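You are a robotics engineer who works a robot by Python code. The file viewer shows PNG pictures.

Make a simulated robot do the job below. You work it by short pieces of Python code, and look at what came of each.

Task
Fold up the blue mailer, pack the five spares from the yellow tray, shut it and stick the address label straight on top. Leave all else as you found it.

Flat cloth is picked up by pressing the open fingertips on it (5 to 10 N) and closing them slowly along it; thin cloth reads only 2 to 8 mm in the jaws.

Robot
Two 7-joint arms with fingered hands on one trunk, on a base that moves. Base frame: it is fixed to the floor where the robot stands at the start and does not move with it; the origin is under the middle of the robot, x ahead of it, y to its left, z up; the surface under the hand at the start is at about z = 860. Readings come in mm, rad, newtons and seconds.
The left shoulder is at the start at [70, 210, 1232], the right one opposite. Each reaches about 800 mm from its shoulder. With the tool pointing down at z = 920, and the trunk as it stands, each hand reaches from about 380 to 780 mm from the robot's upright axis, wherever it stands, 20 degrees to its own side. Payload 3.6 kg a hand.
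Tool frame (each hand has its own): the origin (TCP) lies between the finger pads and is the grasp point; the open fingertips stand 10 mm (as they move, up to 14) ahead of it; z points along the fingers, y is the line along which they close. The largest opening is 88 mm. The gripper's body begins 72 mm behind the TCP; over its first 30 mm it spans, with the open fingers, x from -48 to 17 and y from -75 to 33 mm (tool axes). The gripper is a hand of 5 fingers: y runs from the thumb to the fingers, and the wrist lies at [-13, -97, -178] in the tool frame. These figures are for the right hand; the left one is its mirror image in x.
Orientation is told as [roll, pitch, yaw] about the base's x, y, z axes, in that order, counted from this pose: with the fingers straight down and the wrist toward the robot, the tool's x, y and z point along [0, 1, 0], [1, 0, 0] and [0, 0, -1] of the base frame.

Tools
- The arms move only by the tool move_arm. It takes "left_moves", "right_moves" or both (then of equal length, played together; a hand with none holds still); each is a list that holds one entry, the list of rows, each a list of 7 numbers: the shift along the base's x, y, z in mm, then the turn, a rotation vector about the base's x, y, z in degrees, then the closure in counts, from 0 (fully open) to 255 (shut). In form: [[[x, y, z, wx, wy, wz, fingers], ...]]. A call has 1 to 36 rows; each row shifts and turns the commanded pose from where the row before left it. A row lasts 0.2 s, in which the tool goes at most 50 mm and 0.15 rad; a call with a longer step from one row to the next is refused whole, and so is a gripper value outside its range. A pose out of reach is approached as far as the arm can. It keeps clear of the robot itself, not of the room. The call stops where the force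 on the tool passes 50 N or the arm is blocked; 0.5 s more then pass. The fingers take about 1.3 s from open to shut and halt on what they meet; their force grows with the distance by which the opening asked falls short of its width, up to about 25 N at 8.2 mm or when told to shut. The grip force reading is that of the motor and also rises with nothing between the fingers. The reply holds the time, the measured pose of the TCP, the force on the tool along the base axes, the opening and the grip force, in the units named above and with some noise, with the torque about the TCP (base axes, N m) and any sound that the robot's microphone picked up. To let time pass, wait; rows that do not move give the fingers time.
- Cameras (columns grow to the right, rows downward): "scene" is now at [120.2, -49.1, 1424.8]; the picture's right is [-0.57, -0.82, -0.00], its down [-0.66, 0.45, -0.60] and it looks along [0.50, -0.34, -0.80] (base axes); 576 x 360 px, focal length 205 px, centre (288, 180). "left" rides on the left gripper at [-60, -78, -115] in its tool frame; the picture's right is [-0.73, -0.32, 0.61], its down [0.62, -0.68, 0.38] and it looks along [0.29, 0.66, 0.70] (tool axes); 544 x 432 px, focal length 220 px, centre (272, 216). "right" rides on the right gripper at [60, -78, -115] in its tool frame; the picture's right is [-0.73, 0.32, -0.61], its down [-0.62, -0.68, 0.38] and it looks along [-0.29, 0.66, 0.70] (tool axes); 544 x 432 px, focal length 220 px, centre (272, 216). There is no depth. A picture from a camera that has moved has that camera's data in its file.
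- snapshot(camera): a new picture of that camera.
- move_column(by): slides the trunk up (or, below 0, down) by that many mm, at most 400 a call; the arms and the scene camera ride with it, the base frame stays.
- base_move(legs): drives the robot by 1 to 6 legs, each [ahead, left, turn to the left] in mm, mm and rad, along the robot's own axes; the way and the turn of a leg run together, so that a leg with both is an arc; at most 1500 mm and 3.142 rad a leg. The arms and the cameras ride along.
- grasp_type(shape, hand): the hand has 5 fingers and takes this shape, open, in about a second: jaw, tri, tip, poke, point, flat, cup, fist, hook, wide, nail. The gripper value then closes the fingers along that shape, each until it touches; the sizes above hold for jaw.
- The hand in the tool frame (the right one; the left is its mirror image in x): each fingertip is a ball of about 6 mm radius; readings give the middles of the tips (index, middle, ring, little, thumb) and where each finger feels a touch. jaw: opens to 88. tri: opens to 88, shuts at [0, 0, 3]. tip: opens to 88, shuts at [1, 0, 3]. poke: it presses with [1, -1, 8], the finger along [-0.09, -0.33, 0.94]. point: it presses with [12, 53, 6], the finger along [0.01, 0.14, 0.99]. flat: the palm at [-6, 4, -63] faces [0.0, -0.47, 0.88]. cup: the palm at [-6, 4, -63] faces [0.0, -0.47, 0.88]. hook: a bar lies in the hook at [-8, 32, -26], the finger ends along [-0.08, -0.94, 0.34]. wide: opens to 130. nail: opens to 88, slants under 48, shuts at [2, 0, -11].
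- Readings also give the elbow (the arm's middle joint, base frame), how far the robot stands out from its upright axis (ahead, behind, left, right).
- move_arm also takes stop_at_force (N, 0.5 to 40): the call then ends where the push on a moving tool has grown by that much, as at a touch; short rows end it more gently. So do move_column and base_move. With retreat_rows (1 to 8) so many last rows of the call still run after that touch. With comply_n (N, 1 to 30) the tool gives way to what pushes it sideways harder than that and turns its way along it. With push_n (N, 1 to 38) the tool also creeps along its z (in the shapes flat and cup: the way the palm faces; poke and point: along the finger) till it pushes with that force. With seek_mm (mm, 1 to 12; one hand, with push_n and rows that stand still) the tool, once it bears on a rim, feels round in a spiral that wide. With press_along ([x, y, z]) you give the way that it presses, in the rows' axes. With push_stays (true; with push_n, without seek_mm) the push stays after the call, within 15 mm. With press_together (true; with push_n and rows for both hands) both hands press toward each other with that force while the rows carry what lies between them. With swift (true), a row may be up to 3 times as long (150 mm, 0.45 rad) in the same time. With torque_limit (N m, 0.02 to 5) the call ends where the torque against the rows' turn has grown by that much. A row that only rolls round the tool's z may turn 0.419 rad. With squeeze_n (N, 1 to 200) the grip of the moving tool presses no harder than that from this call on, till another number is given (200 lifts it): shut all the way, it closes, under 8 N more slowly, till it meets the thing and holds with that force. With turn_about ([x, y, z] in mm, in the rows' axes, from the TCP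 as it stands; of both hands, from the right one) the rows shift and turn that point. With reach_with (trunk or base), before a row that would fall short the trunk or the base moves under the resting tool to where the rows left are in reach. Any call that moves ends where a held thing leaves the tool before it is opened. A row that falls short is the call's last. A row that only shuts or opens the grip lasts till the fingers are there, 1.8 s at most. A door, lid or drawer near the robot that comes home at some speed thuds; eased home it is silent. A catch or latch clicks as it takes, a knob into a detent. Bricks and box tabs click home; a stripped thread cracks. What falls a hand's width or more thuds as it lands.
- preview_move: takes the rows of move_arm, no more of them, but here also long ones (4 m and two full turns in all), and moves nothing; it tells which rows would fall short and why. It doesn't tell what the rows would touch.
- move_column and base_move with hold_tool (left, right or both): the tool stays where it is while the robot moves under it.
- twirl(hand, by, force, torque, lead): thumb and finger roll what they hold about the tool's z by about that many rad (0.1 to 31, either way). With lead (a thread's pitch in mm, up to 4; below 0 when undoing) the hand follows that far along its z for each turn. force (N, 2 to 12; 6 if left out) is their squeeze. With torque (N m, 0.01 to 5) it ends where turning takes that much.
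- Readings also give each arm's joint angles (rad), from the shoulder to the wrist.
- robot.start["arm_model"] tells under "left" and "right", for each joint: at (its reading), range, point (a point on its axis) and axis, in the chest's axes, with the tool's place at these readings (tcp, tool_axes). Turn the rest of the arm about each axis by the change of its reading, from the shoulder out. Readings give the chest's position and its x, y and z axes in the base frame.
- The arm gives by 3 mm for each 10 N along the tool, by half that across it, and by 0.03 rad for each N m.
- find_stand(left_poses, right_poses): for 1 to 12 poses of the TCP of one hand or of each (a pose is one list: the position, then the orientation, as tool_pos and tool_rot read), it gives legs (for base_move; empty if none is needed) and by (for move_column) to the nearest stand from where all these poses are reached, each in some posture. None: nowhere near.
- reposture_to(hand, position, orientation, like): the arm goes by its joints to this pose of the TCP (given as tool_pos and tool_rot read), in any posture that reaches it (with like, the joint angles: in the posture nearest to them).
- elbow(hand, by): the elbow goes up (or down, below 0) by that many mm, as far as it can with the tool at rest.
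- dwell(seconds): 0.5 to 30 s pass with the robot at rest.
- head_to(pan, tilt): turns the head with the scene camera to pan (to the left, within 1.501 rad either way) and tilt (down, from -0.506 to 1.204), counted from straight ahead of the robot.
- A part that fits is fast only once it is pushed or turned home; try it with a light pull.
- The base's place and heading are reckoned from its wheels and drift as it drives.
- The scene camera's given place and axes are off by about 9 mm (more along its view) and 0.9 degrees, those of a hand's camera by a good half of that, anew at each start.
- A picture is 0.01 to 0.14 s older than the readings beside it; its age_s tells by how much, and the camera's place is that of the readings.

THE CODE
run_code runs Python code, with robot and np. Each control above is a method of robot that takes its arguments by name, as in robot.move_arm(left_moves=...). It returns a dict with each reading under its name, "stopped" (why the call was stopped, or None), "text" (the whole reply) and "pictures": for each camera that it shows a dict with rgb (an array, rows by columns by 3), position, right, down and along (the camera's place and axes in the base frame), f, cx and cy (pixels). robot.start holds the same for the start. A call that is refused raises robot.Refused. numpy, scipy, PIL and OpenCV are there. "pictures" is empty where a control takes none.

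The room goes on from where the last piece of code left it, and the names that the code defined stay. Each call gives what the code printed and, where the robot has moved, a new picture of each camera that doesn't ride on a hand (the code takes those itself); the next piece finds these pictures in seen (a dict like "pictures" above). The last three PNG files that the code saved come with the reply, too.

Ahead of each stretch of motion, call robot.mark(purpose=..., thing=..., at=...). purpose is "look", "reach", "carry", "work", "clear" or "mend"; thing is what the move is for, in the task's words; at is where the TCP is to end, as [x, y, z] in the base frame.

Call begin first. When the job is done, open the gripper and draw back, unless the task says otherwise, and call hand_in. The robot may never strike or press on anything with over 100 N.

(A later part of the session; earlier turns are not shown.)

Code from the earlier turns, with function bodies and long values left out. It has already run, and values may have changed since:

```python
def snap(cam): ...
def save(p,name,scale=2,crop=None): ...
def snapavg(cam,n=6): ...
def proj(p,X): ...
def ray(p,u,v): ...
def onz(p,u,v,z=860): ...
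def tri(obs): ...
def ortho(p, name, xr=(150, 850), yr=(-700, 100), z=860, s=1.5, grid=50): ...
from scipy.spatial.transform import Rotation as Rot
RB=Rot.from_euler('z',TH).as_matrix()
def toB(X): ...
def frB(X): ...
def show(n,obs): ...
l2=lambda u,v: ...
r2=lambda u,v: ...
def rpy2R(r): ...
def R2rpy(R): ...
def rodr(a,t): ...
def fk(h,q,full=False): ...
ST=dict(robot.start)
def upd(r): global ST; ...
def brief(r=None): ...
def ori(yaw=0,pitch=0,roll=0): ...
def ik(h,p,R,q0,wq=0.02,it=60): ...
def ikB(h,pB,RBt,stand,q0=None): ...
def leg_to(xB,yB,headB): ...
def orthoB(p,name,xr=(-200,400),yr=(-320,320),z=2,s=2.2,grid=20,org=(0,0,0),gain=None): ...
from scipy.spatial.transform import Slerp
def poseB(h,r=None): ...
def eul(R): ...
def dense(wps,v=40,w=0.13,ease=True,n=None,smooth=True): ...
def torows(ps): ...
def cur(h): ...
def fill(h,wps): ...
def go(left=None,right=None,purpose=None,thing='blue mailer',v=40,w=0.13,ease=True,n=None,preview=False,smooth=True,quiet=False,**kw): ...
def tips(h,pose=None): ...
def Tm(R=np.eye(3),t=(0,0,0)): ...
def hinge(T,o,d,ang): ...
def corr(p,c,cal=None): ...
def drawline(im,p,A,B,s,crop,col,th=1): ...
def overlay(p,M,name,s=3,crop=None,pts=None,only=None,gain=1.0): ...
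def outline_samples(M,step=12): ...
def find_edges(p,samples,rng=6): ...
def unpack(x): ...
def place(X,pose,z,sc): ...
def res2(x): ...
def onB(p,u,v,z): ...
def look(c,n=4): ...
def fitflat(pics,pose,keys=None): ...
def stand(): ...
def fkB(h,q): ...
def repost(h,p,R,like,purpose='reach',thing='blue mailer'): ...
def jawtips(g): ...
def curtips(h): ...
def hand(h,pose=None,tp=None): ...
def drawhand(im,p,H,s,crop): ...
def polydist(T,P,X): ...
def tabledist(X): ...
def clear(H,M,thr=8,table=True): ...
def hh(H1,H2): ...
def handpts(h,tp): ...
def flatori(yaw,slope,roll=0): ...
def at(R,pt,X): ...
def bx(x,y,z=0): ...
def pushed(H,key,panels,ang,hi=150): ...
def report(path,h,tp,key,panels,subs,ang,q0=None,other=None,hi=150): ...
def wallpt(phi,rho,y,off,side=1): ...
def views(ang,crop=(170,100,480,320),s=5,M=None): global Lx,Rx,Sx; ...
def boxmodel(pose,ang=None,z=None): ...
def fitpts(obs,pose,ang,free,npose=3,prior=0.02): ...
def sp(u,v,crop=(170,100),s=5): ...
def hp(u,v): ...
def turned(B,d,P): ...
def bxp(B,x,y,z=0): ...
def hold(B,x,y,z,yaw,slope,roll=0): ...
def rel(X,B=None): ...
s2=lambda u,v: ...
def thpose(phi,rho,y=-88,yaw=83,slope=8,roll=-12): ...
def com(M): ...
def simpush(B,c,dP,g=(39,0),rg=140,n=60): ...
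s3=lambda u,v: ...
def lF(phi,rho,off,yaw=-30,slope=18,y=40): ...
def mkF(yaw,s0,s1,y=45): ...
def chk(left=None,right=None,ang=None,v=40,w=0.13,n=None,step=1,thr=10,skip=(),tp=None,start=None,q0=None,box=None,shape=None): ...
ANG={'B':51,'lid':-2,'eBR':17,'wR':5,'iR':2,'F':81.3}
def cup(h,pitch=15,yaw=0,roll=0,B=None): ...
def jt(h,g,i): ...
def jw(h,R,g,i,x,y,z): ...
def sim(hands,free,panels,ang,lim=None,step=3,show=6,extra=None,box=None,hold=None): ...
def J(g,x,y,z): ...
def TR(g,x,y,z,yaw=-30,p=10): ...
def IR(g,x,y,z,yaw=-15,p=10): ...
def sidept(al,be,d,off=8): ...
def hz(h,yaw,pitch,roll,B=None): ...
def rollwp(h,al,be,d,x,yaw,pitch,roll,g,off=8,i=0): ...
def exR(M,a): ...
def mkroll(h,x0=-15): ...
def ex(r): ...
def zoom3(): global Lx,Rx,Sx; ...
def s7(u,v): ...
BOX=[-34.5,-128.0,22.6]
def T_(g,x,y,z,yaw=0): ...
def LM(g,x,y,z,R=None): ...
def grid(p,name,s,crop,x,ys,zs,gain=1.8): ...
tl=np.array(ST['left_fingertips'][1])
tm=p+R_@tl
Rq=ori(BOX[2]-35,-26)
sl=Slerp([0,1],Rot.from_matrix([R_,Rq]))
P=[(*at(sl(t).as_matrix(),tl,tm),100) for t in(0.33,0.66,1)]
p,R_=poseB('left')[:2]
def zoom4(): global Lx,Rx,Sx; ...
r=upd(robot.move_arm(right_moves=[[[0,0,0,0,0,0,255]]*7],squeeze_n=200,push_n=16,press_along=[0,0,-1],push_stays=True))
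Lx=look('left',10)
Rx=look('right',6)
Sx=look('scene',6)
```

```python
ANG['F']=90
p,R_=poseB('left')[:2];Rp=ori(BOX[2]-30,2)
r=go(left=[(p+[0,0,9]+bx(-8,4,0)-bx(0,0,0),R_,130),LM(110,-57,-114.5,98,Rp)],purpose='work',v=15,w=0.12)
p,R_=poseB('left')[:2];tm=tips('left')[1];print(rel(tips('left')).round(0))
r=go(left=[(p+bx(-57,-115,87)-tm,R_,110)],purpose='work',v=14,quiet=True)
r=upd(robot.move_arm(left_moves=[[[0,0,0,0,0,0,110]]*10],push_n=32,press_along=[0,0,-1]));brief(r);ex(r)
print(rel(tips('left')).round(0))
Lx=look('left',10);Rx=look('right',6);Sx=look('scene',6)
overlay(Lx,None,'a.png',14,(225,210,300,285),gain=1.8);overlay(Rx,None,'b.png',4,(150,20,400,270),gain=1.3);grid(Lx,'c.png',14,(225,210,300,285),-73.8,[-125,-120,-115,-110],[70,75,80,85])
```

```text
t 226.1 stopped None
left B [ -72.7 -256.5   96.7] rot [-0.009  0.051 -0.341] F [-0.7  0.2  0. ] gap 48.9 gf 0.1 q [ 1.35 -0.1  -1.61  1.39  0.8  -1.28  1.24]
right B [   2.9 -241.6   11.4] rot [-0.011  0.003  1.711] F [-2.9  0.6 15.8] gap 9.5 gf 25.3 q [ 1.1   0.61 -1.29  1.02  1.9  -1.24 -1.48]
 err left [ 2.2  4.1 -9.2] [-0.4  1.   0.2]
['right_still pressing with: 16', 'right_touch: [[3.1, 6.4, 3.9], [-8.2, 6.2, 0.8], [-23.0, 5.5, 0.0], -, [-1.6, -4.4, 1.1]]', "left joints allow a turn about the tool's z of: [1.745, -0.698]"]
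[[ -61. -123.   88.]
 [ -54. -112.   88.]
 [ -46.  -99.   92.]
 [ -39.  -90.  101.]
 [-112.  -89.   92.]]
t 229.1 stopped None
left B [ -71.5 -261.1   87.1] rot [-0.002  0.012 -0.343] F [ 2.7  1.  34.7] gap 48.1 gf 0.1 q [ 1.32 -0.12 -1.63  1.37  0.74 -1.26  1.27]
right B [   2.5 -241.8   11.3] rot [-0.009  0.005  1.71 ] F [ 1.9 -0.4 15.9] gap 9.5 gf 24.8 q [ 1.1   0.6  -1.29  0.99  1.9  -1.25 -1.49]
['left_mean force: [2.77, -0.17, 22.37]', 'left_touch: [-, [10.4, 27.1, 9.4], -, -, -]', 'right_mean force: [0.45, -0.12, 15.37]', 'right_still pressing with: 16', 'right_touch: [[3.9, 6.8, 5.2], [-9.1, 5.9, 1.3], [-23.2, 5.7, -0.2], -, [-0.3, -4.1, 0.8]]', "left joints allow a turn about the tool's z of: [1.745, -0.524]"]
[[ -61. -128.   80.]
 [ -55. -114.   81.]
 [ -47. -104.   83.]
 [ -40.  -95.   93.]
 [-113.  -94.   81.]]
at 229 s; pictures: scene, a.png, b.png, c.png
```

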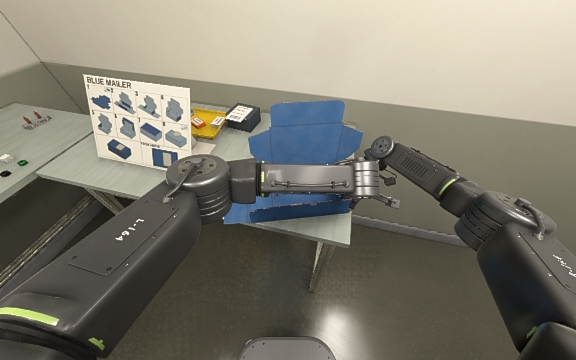

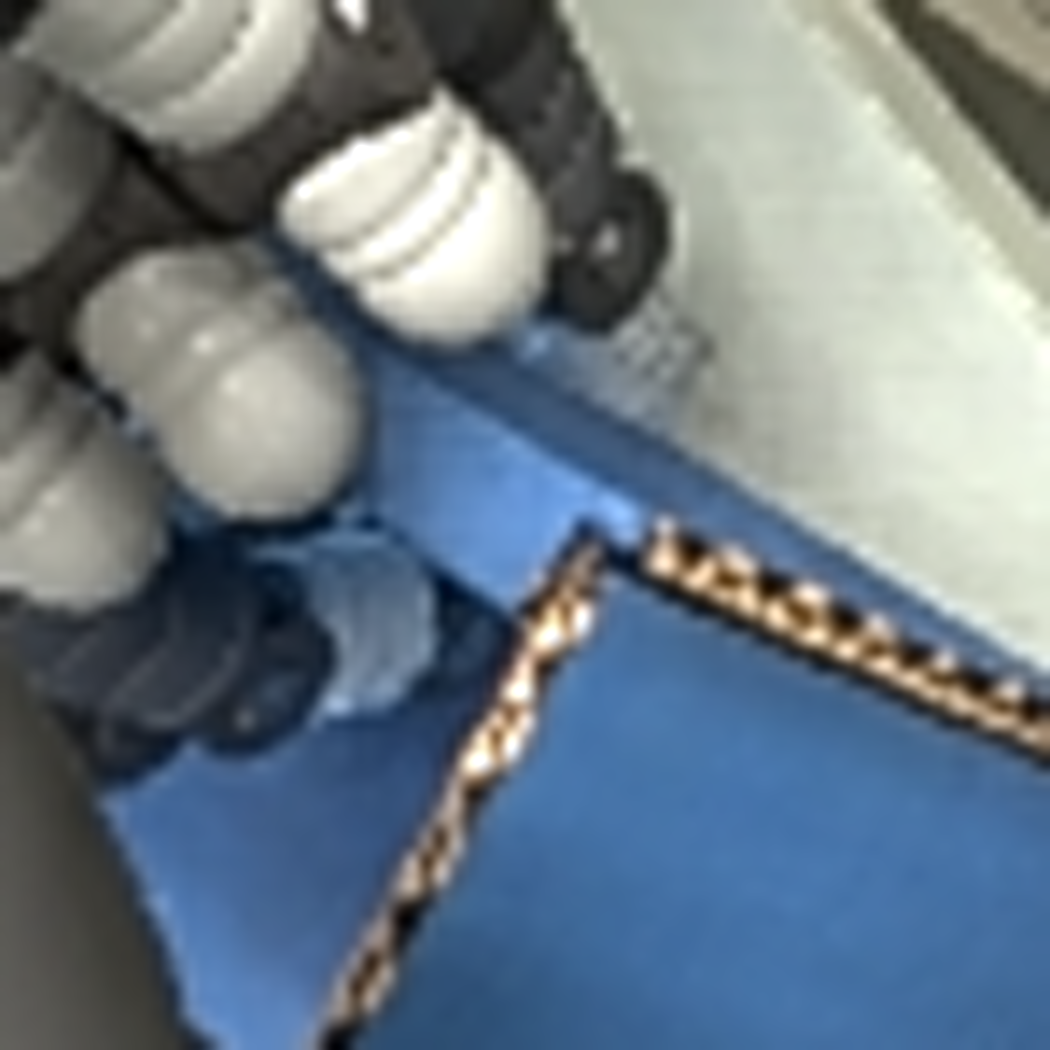

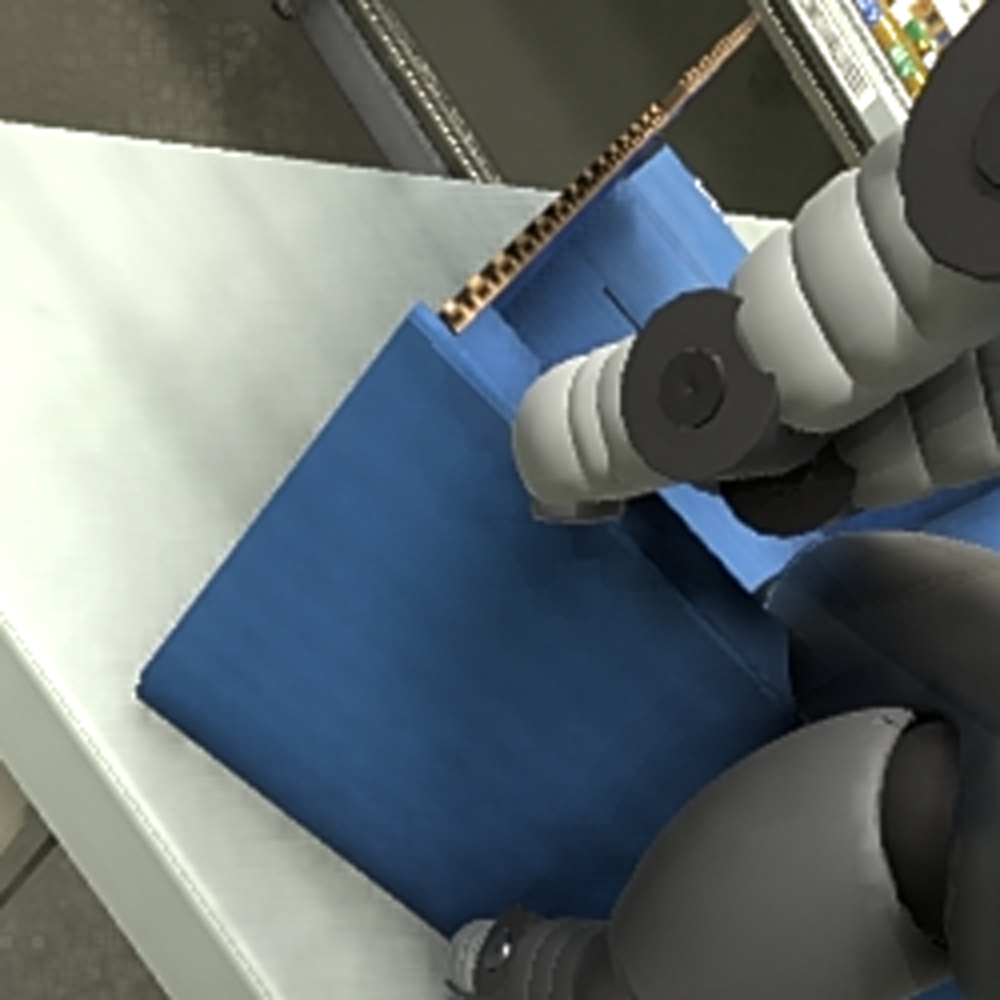

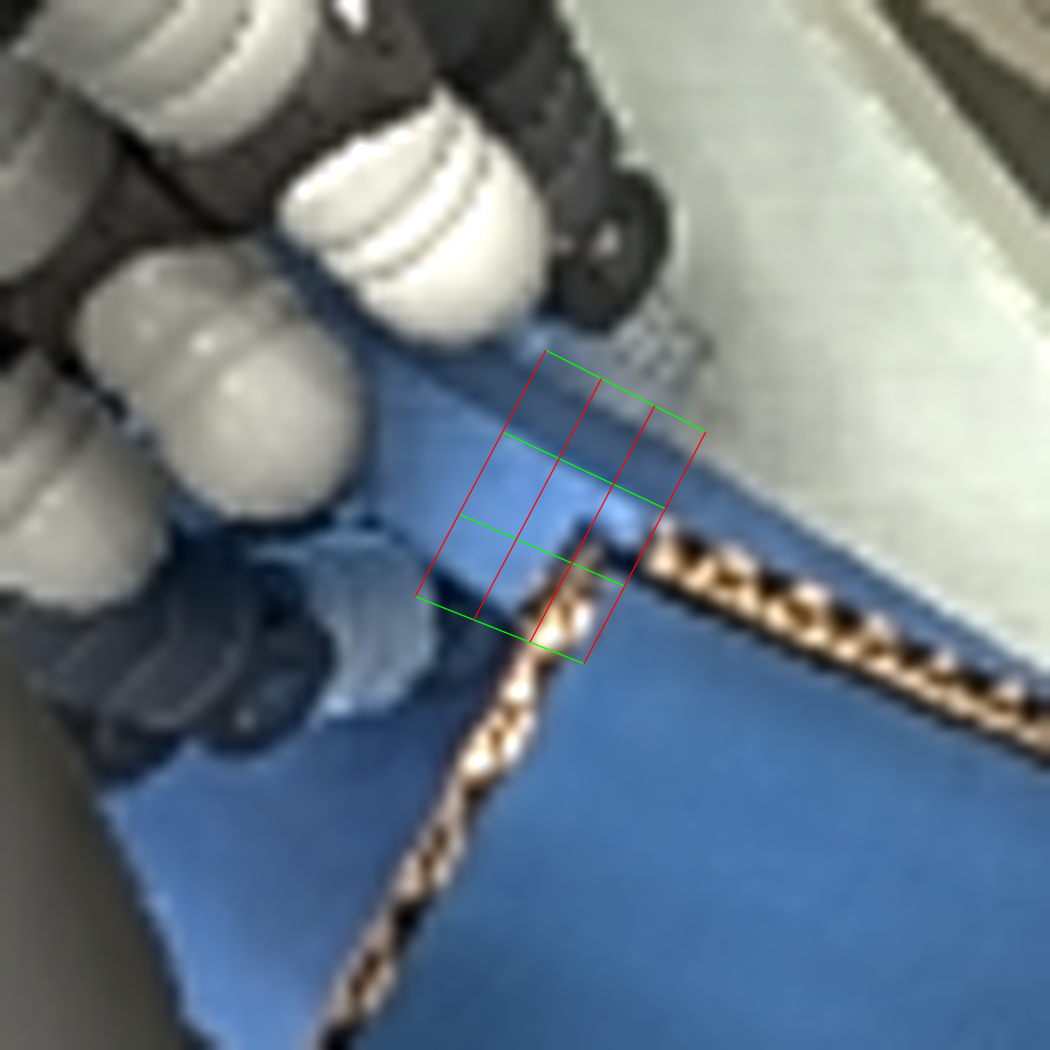

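```python
r=upd(robot.move_arm(right_moves=[[[0,0,0,0,0,0,255]]*8],squeeze_n=4,push_n=12,press_along=[0,0,-1],push_stays=True));brief(r);ex(r)
print(rel(tips('left')).round(0))
Lx=look('left',10);Rx=look('right',6);Sx=look('scene',6)
overlay(Lx,None,'a.png',14,(225,210,300,285),gain=1.8);overlay(Rx,None,'b.png',4,(150,20,400,270),gain=1.3);grid(Lx,'c.png',14,(225,210,300,285),-73.8,[-125,-120,-115,-110],[70,75,80,85])
```

```text
t 230.9 stopped None
left B [ -71.9 -260.7   86.8] rot [-0.003  0.012 -0.34 ] F [-0.7  1.6 33.5] gap 48.4 gf 0.1 q [ 1.32 -0.12 -1.63  1.38  0.74 -1.26  1.27]
right B [   1.  -240.4   12.9] rot [-8.000e-03  1.000e-03  1.709e+00] F [ 4.1  0.9 12.4] gap 9.8 gf 4.1 q [ 1.1   0.6  -1.29  1.    1.9  -1.24 -1.49]
['left_mean force: [0.87, 0.92, 33.97]', 'left_touch: [-, [9.1, 28.0, 7.6], -, -, -]', 'right_mean force: [4.75, 0.62, 12.68]', 'right_still pressing with: 12', 'right_touch: [[5.9, 7.6, 6.1], [-5.0, 8.7, 9.5], [-22.9, 5.8, -0.3], -, [-0.3, -5.2, 1.7]]', "right joints allow a turn about the tool's z of: [0.873, -0.349]", 'heard: click, click']
[[ -62. -128.   80.]
 [ -56. -115.   80.]
 [ -47. -103.   83.]
 [ -40.  -94.   92.]
 [-113.  -93.   81.]]
at 231 s; pictures: scene, a.png, b.png, c.png
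```

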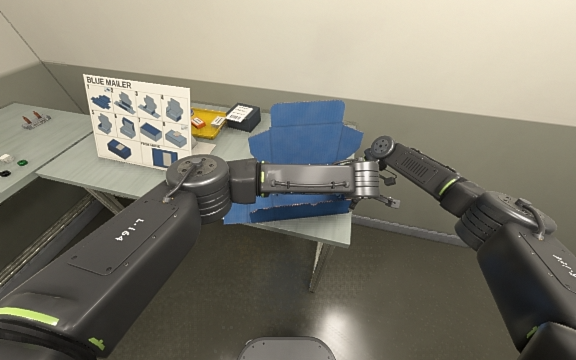

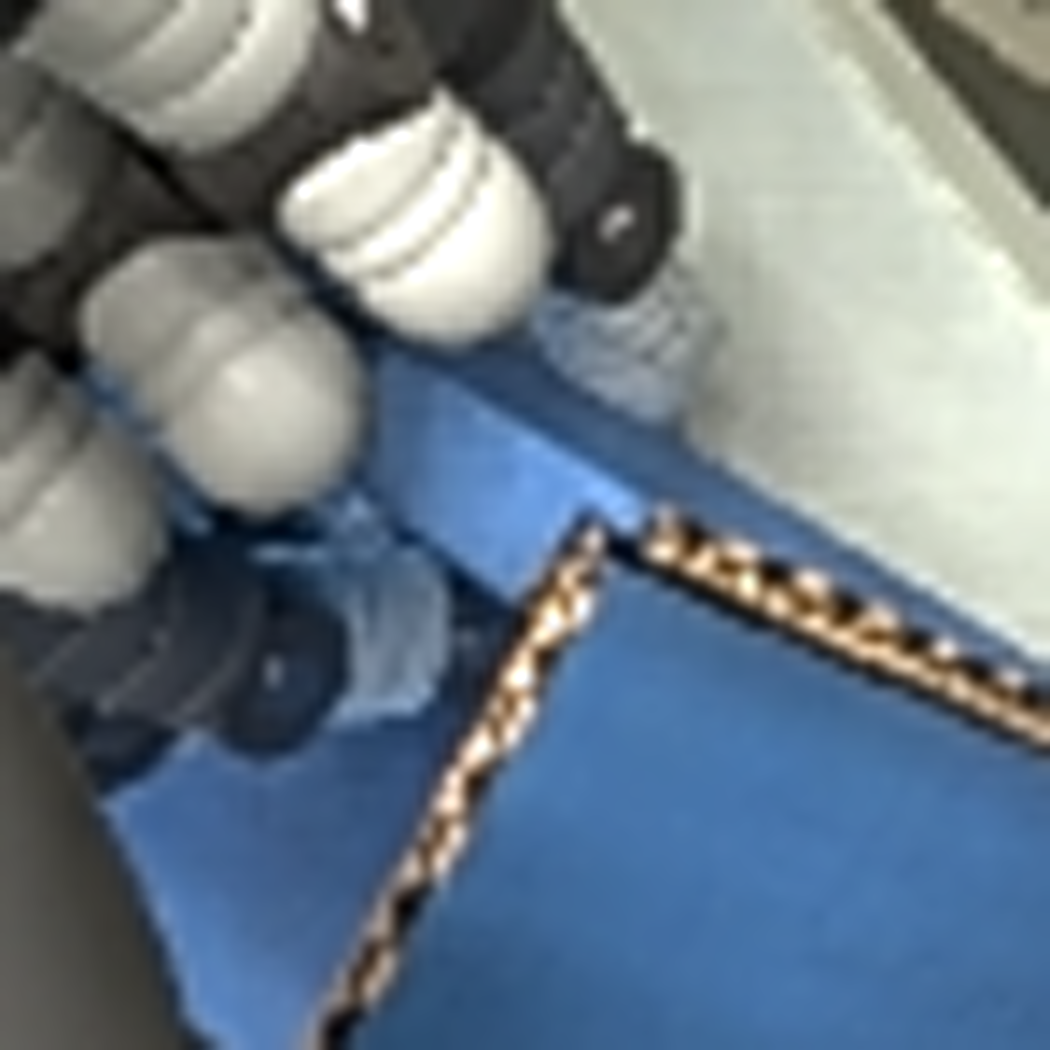

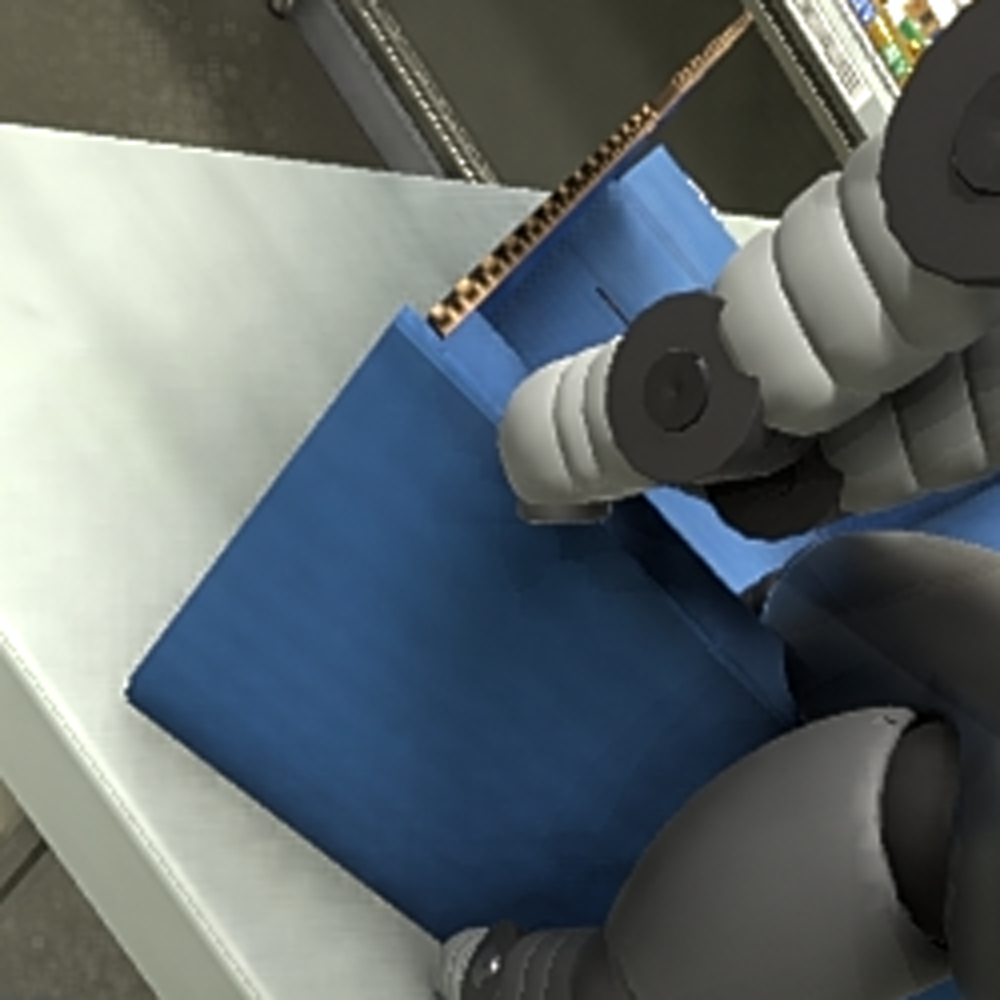

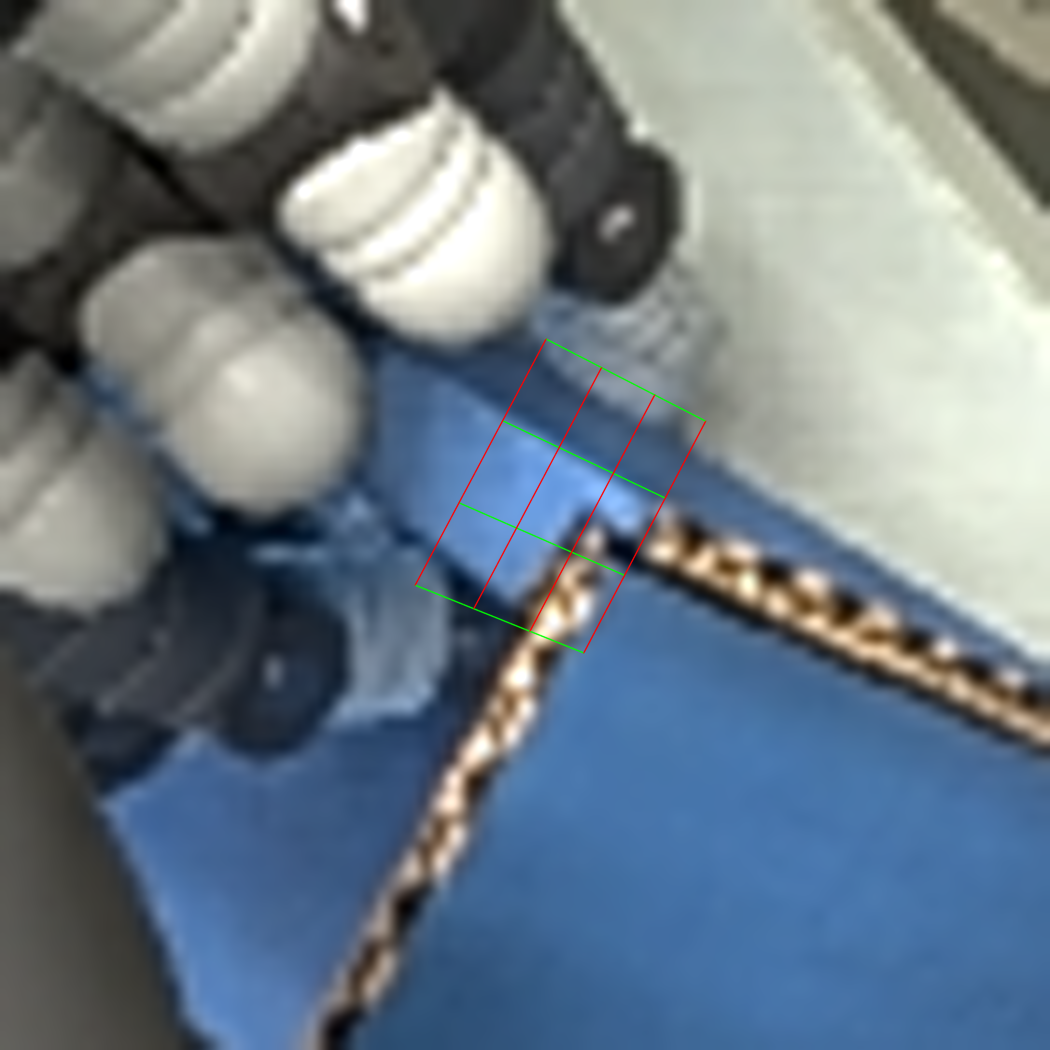

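```python
ANG.update(sR=88,iR=92,F=90,B=87.5)
def comp(h,W,k=0.28):
    F=np.array(ST[h+'_contact_force'])@RB
    return [(np.array(w[0])+F*k,*w[1:]) for w in W]
def IL(g,x,y,z,yaw=15,p=10): return jw('left',cup('left',p,yaw),g,0,x,y,z)
pl,Rl=poseB('left')[:2];pr,Rr=poseB('right')[:2]
sl=Slerp([0,1],Rot.from_matrix([Rl,cup('left',10,20)]))
LT=[(pl+[0,0,28],Rl,110),(bx(-125,20,125),sl(0.35).as_matrix(),110),(bx(-140,170,85),sl(0.85).as_matrix(),110),IL(110,-100,188,57,20),IL(110,-95,172,55,20)]
Rh=ori(BOX[2]+45,0)
def RM(g,x,y,z): return jw('right',Rh,g,1,x,y,z)
RT=[(pr+[0,0,6],Rr,170),(pr+[0,0,45],Rr,170),(pr+[0,0,92],Rr,190),RM(245,0,-50,90),RM(250,0,-12,18)]
q=chk(left=LT,right=RT,tp={'left':jawtips,'right':jawtips},thr=8,v=35);print(q)
```

```text
16 rows
0  l [-86, -108, 83] ik0/0.22 {'eFR': ('middle', 2), 'R': ('middle', 0), 'sR': ('middle', -4), 'iR': ('middle', -3)} r [-10, -117, 9] ik0/0.27 {'base': ('index', 1), 'eFR': ('thumb', -2), 'eBR': ('palm', -4), 'R': ('palm', -9), 'sR': ('palm', -12), 'iR': ('palm', -12), 'table': ('thumb', 1)} (15, 'middle', 'palm')
1  l [-86, -108, 98] ik0/0.22 {} r [-10, -117, 9] ik0/0.27 {'base': ('index', 1), 'eFR': ('thumb', 0), 'eBR': ('palm', -4), 'R': ('palm', -9), 'sR': ('palm', -12), 'iR': ('palm', -12), 'table': ('thumb', 2)} (20, 'middle', 'palm')
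2  l [-86, -107, 113] ik0/0.24 {} r [-10, -117, 11] ik0/0.27 {'base': ('middle', 2), 'eFR': ('palm', 3), 'eBR': ('palm', -2), 'R': ('palm', -8), 'sR': ('palm', -12), 'iR': ('palm', -11), 'table': ('thumb', 3)} (27, 'middle', 'palm')
3  l [-92, -90, 118] ik0/0.33 {} r [-10, -117, 15] ik0/0.27 {'base': ('middle', 6), 'eFR': ('palm', 6), 'eBR': ('palm', 0), 'R': ('palm', -4), 'sR': ('palm', -9), 'iR': ('palm', -8), 'table': ('thumb', 8)} (41, 'middle', 'palm')
4  l [-103, -58, 122] ik0/0.34 {} r [-10, -117, 42] ik0/0.26 {} (52, 'middle', 'index')
5  l [-115, -20, 124] ik0/0.31 {} r [-10, -117, 79] ik0/0.24 {} (77, 'index', 'index')
6  l [-124, 14, 125] ik0/0.26 {} r [-10, -117, 101] ik0/0.24 {} (106, 'index', 'index')
7  l [-129, 40, 124] ik0/0.22 {} r [-10, -114, 101] ik0/0.30 {} (131, 'index', 'index')
8  l [-134, 68, 121] ik0/0.15 {} r [-11, -106, 100] ik0/0.36 {} (154, 'index', 'index')
9  l [-138, 96, 116] ik0/0.10 {} r [-11, -95, 99] ik0/0.43 {} (175, 'index', 'index')
10  l [-141, 122, 109] ik0/0.08 {} r [-11, -82, 98] ik0/0.48 {} (192, 'index', 'index')
11  l [-142, 145, 101] ik0/0.09 {} r [-12, -68, 96] ik0/0.53 {} (206, 'index', 'index')
12  l [-142, 162, 92] ik0/0.12 {} r [-12, -55, 94] ik0/0.56 {} (214, 'index', 'index')
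13  l [-139, 173, 80] ik0/0.19 {} r [-12, -42, 87] ik0/0.57 {} (215, 'index', 'index')
14  l [-133, 180, 60] ik0/0.30 {} r [-12, -27, 60] ik0/0.59 {} (207, 'index', 'index')
15  l [-129, 178, 52] ik0/0.36 {} r [-11, -16, 33] ik0/0.61 {} (194, 'index', 'index')
16  l [-125, 165, 50] ik0/0.38 {'eFL': ('middle', 7)} r [-11, -10, 21] ik0/0.61 {} (175, 'index', 'index')
{'left': array([-0.43181327,  0.31492033, -0.30913825,  2.11614311,  0.1085687 ,
       -0.17567262,  1.49742949]), 'right': array([ 1.08907196,  0.66010625, -1.41140437,  1.55855398,  1.23383293,
       -0.78090229, -0.06160323])}
at 231 s; pictures: none, as the robot has not moved
```

```python
r=go(left=comp('left',LT),right=comp('right',RT),purpose='reach',v=35,squeeze_n=22)
print(rel(tips('right')).round(0),rel(tips('left')).round(0))
robot.mark(purpose='work',thing='blue mailer',at=[float(x) for x in frB(poseB('right')[0]+[0,0,-12])])
r=upd(robot.move_arm(right_moves=[[[0,0,0,0,0,0,250]]*6],push_n=18,press_along=[0,0,-1],push_stays=True));brief(r);ex(r)
views(ANG)
```

```text
t 235.6 stopped None
left B [-214.4  -24.6   50.9] rot [-1.404  0.006  0.486] F [-1.1  0.4  0.8] gap 49.2 gf 0.1 q [-0.27  0.66 -0.61  2.11 -1.07 -0.33  2.92]
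right B [ -39.8 -145.3   20.1] rot [0.003 0.003 0.963] F [-0.2 -0.6  0.2] gap 1.5 gf 0.0 q [ 1.25  0.67 -1.66  1.57  1.31 -0.65  0.02]
 err left [ -1.3  -1.2 -12.8] [-0.6 -0.  -2.5]
 err right [-0.1 -3.6 -8.2] [-0.1  0.2 -0.1]
["left joints allow a turn about the tool's z of: [0.0, -3.491]", "right joints allow a turn about the tool's z of: [2.618, -1.222]"]
[[-10.  -6.  12.]
 [ -0. -16.  12.]
 [ 10. -25.  16.]
 [ 21. -33.  27.]
 [-17. -19.  14.]] [[ -96.  170.   51.]
 [ -97.  172.   38.]
 [ -98.  178.   24.]
 [-100.  189.   14.]
 [-155.  153.   48.]]
t 236.9 stopped None
left B [-216.8  -25.2   50.7] rot [-1.406  0.004  0.486] F [ 0.  -0.5 -0.4] gap 49.2 gf 0.1 q [-0.27  0.66 -0.61  2.11 -1.07 -0.32  2.92]
right B [ -40.  -145.6   12.5] rot [ 0.002 -0.001  0.962] F [-2.4 -1.6 17.5] gap 3.0 gf 0.1 q [ 1.23  0.66 -1.66  1.54  1.31 -0.63 -0.  ]
['left_mean force: [-0.09, 0.17, 0.24]', 'right_mean force: [0.06, -0.64, 10.84]', 'right_still pressing with: 18', 'right_touch: [[7.6, 7.8, 10.3], [-6.0, 5.1, 10.8], -, -, [3.0, -10.4, 9.5]]', "right joints allow a turn about the tool's z of: [2.618, -1.222]"]
at 237 s; pictures: scene, a.png, b.png, c.png
```

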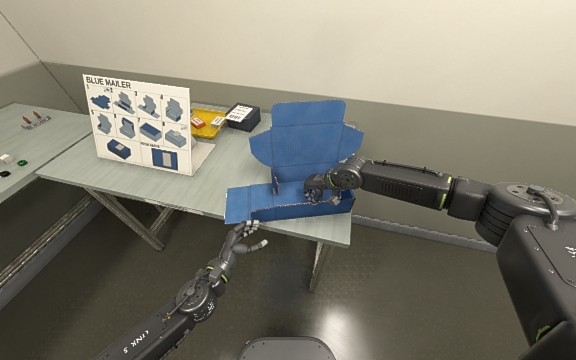

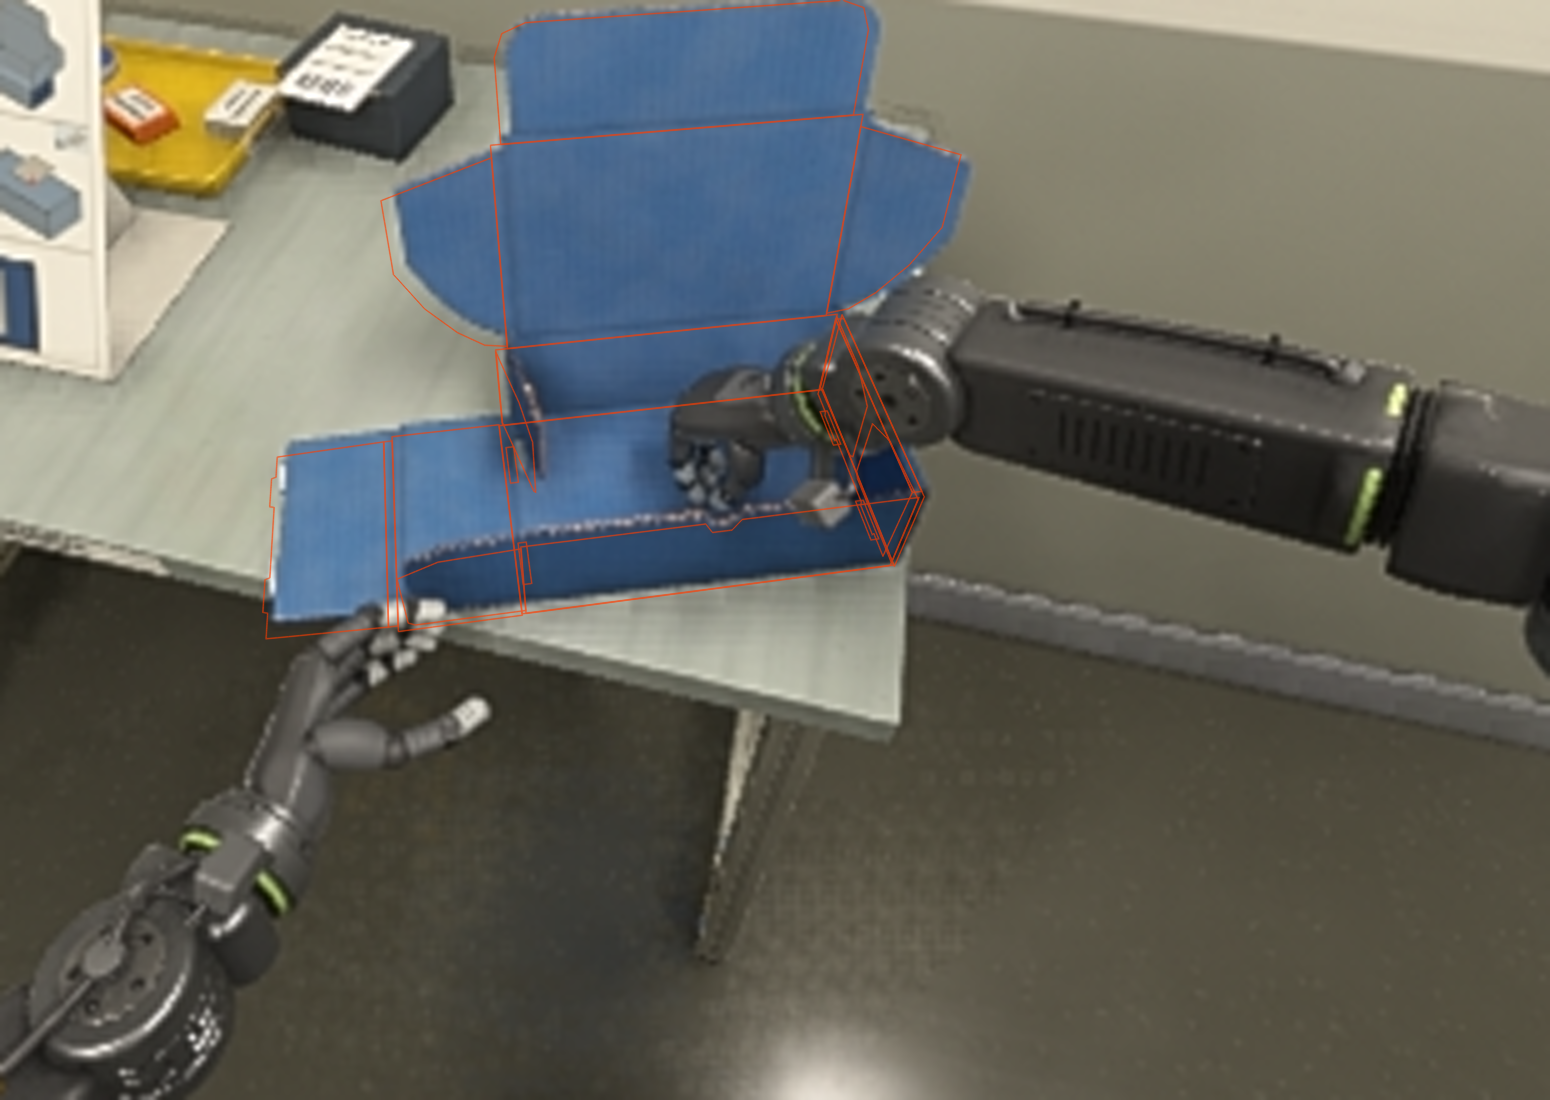

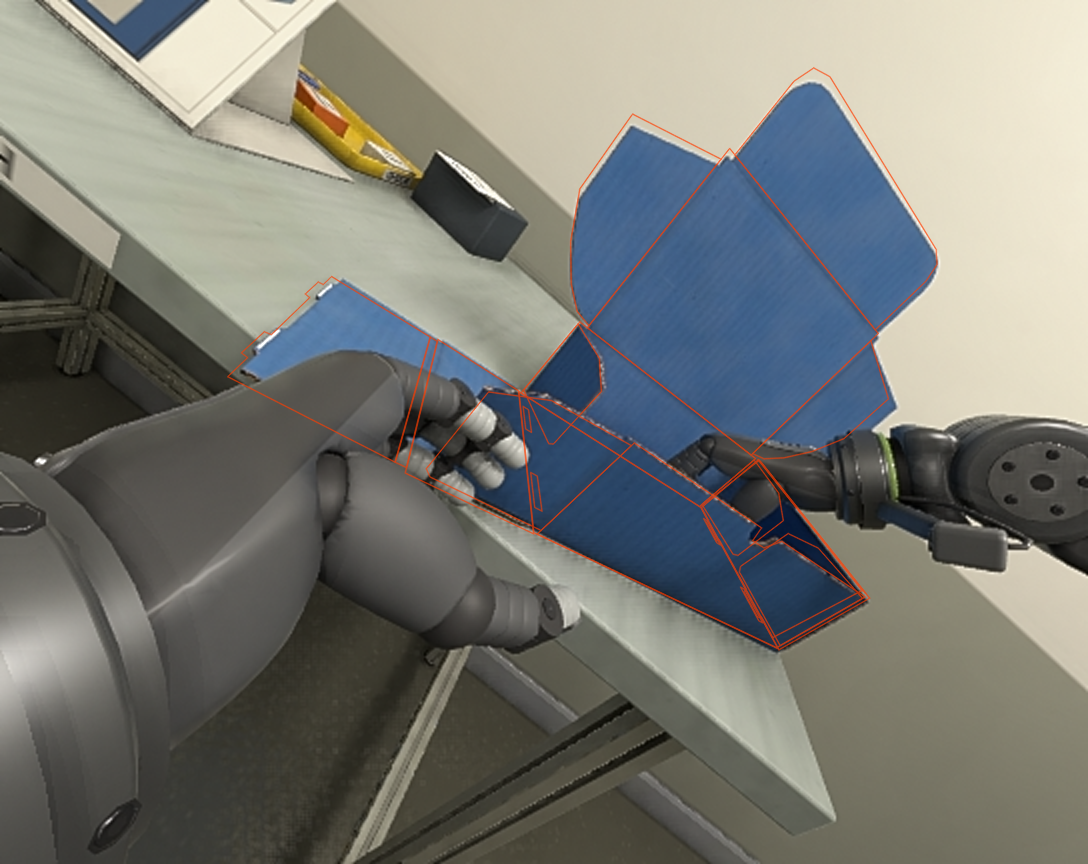

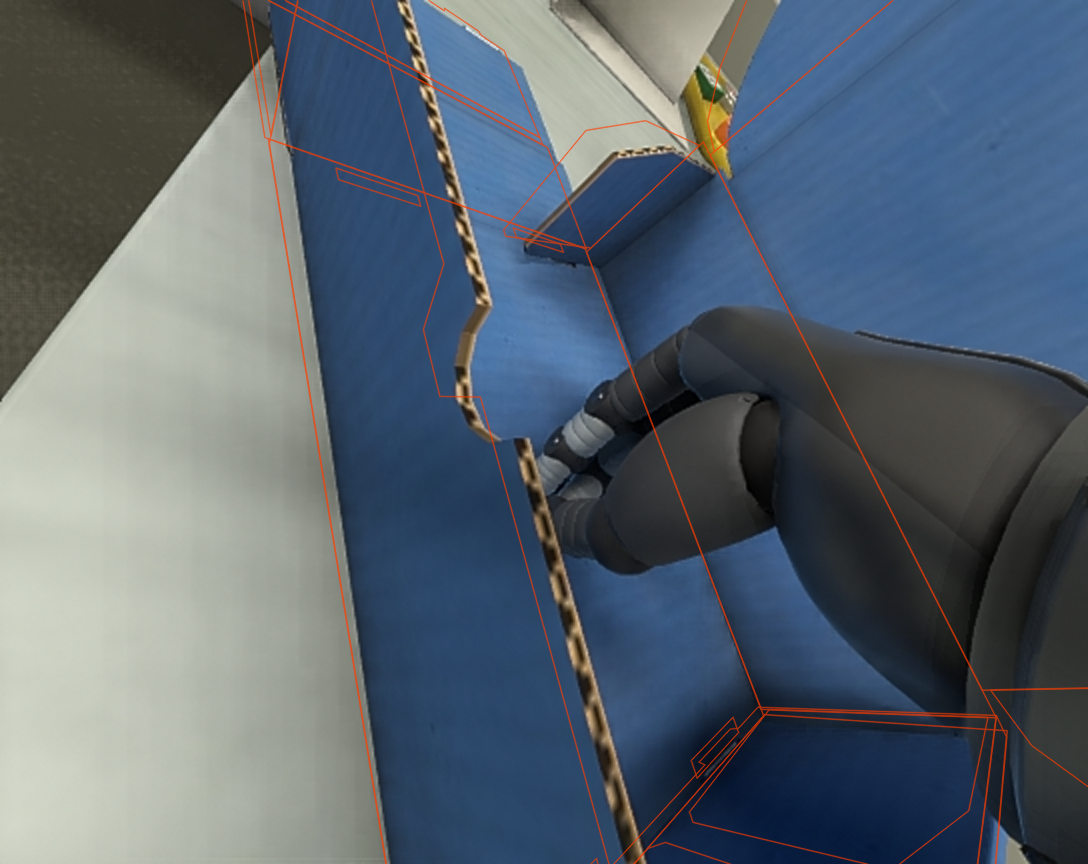

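```python
import inspect
print(BOX,ANG)
views(ANG)
brief()
```

```text
[-34.5, -128.0, 22.6] {'B': 87.5, 'lid': -4, 'eBR': 90, 'wR': 5, 'iR': 92, 'F': 90, 'eBL': 103, 'eFR': 90, 'R': 90, 'sR': 88}
t 236.9 stopped None
left B [-216.8  -25.2   50.7] rot [-1.406  0.004  0.486] F [ 0.  -0.5 -0.4] gap 49.2 gf 0.1 q [-0.27  0.66 -0.61  2.11 -1.07 -0.32  2.92]
right B [ -40.  -145.6   12.5] rot [ 0.002 -0.001  0.962] F [-2.4 -1.6 17.5] gap 3.0 gf 0.1 q [ 1.23  0.66 -1.66  1.54  1.31 -0.63 -0.  ]
at 237 s; pictures: a.png, b.png, c.png
```

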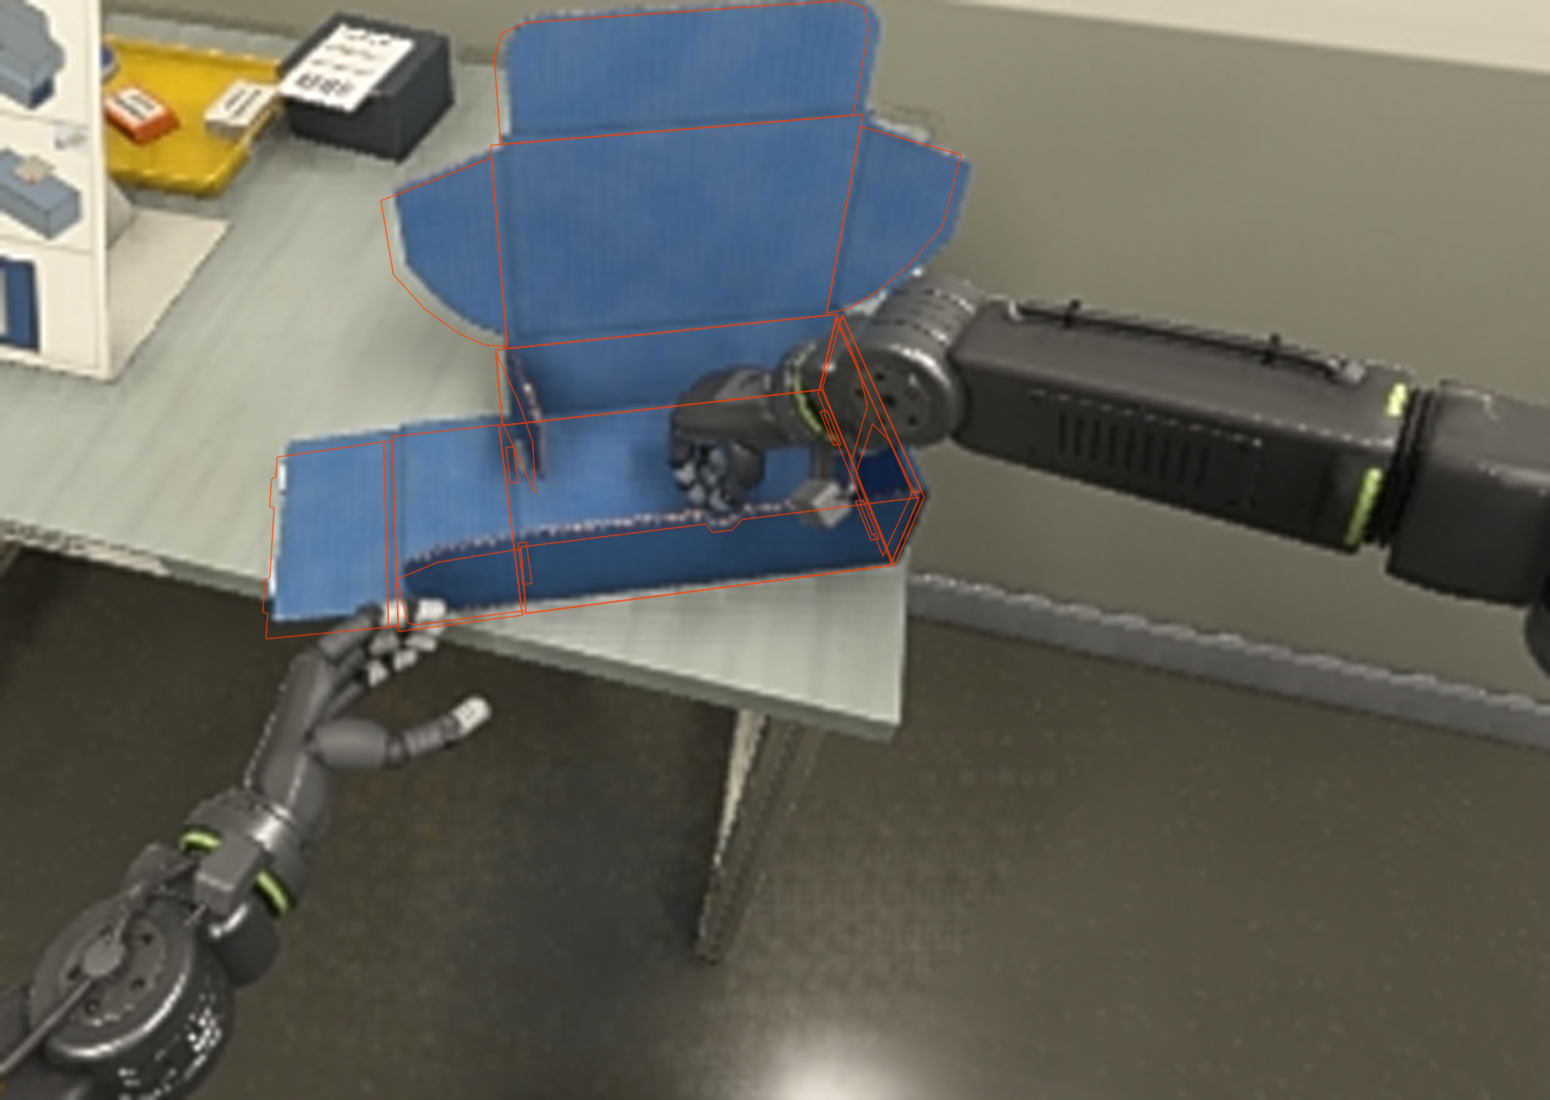

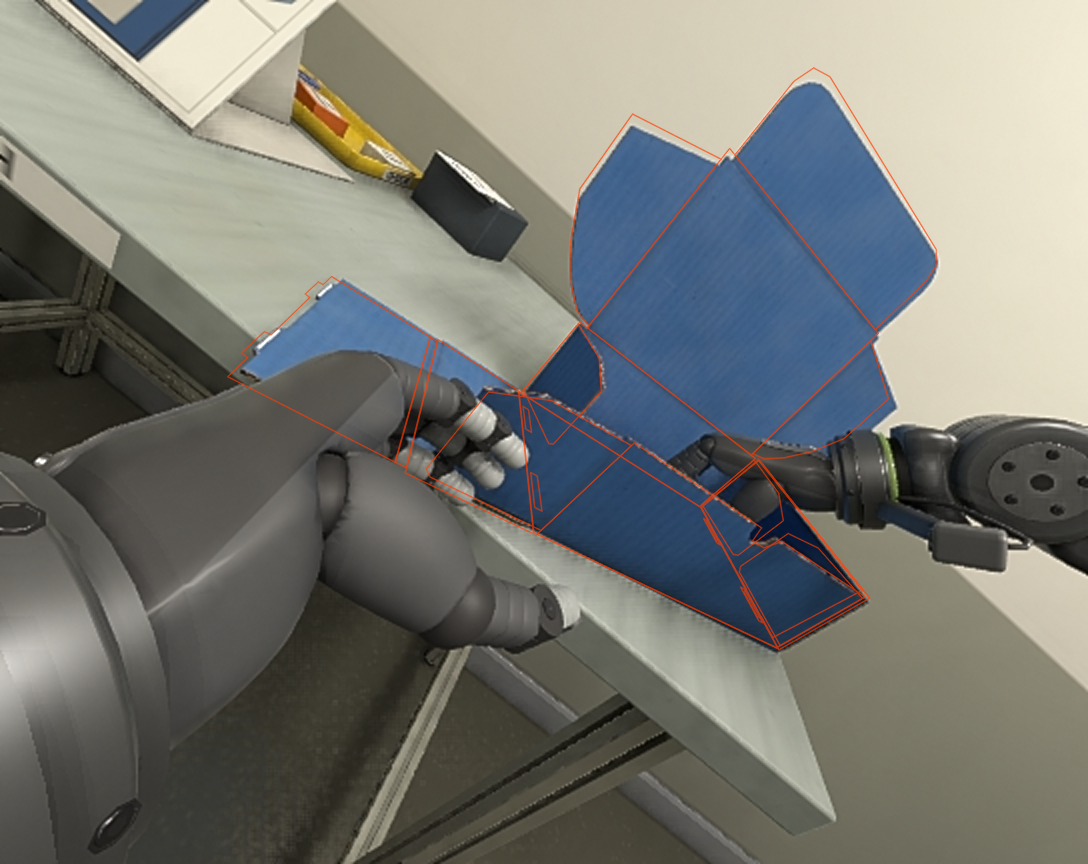

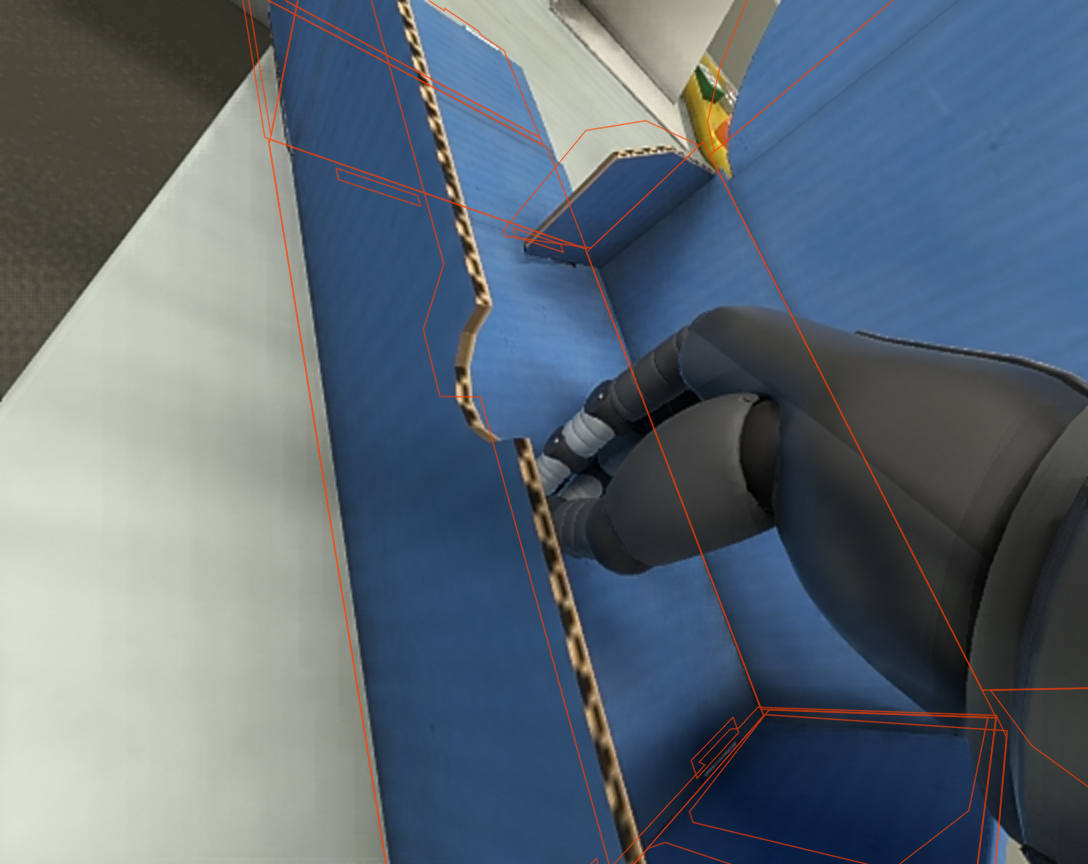

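```python
obs=[(Sx,'iL',10,sp(289,443)),(Sx,'iL',1,sp(275,620)),(Sx,'lid',1,sp(505,137)),(Sx,'lid',2,sp(870,112)),(Sx,'base',2,sp(897,565)),
(Lx,'base',2,hp(782,650)),(Lx,'iL',10,hp(343,280)),(Rx,'base',0,hp(598,266)),(Rx,'F',(66,0),hp(461,368))]
po,an=fitpts(obs,BOX,ANG,['lid','F'])
BOX=po[:3];ANG.update(an)
views(ANG)
M=boxmodel(BOX,ANG)
for k in ['iL','L','eFL','eBL']: print(k,M[k][1].round(0).tolist())
```

```text
pose [ -30.5 -130.2   20.5    0.     0.     0. ] {'B': 87.5, 'lid': -5.1, 'eBR': 90.0, 'wR': 5.0, 'iR': 92.0, 'F': 91.9, 'eBL': 103.0, 'eFR': 90.0, 'R': 90.0, 'sR': 88.0} res [0.4 1.2 0.8 0.7 0.5 1.2 2.2 2.5 0.5]
iL [[-170.0, 34.0, 4.0], [-194.0, 104.0, 4.0], [-177.0, 110.0, 4.0], [-177.0, 113.0, 4.0], [-155.0, 122.0, 4.0], [-153.0, 119.0, 4.0], [-101.0, 138.0, 4.0], [-101.0, 141.0, 4.0], [-79.0, 150.0, 4.0], [-77.0, 147.0, 4.0], [-61.0, 154.0, 4.0], [-32.0, 85.0, 4.0]]
L [[-145.0, -45.0, 4.0], [-172.0, 27.0, 4.0], [-26.0, 81.0, 4.0], [0.0, 10.0, 4.0]]
eFL [[-144.0, -46.0, 7.0], [-167.0, 17.0, 7.0], [-169.0, 21.0, 11.0], [-167.0, 21.0, 61.0], [-158.0, -1.0, 74.0], [-141.0, -46.0, 77.0]]
eBL [[0.0, 7.0, 7.0], [-56.0, -30.0, 10.0], [-59.0, -32.0, 14.0], [-57.0, -31.0, 64.0], [-36.0, -18.0, 76.0], [3.0, 8.0, 77.0]]
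at 237 s; pictures: a.png, b.png, c.png
```

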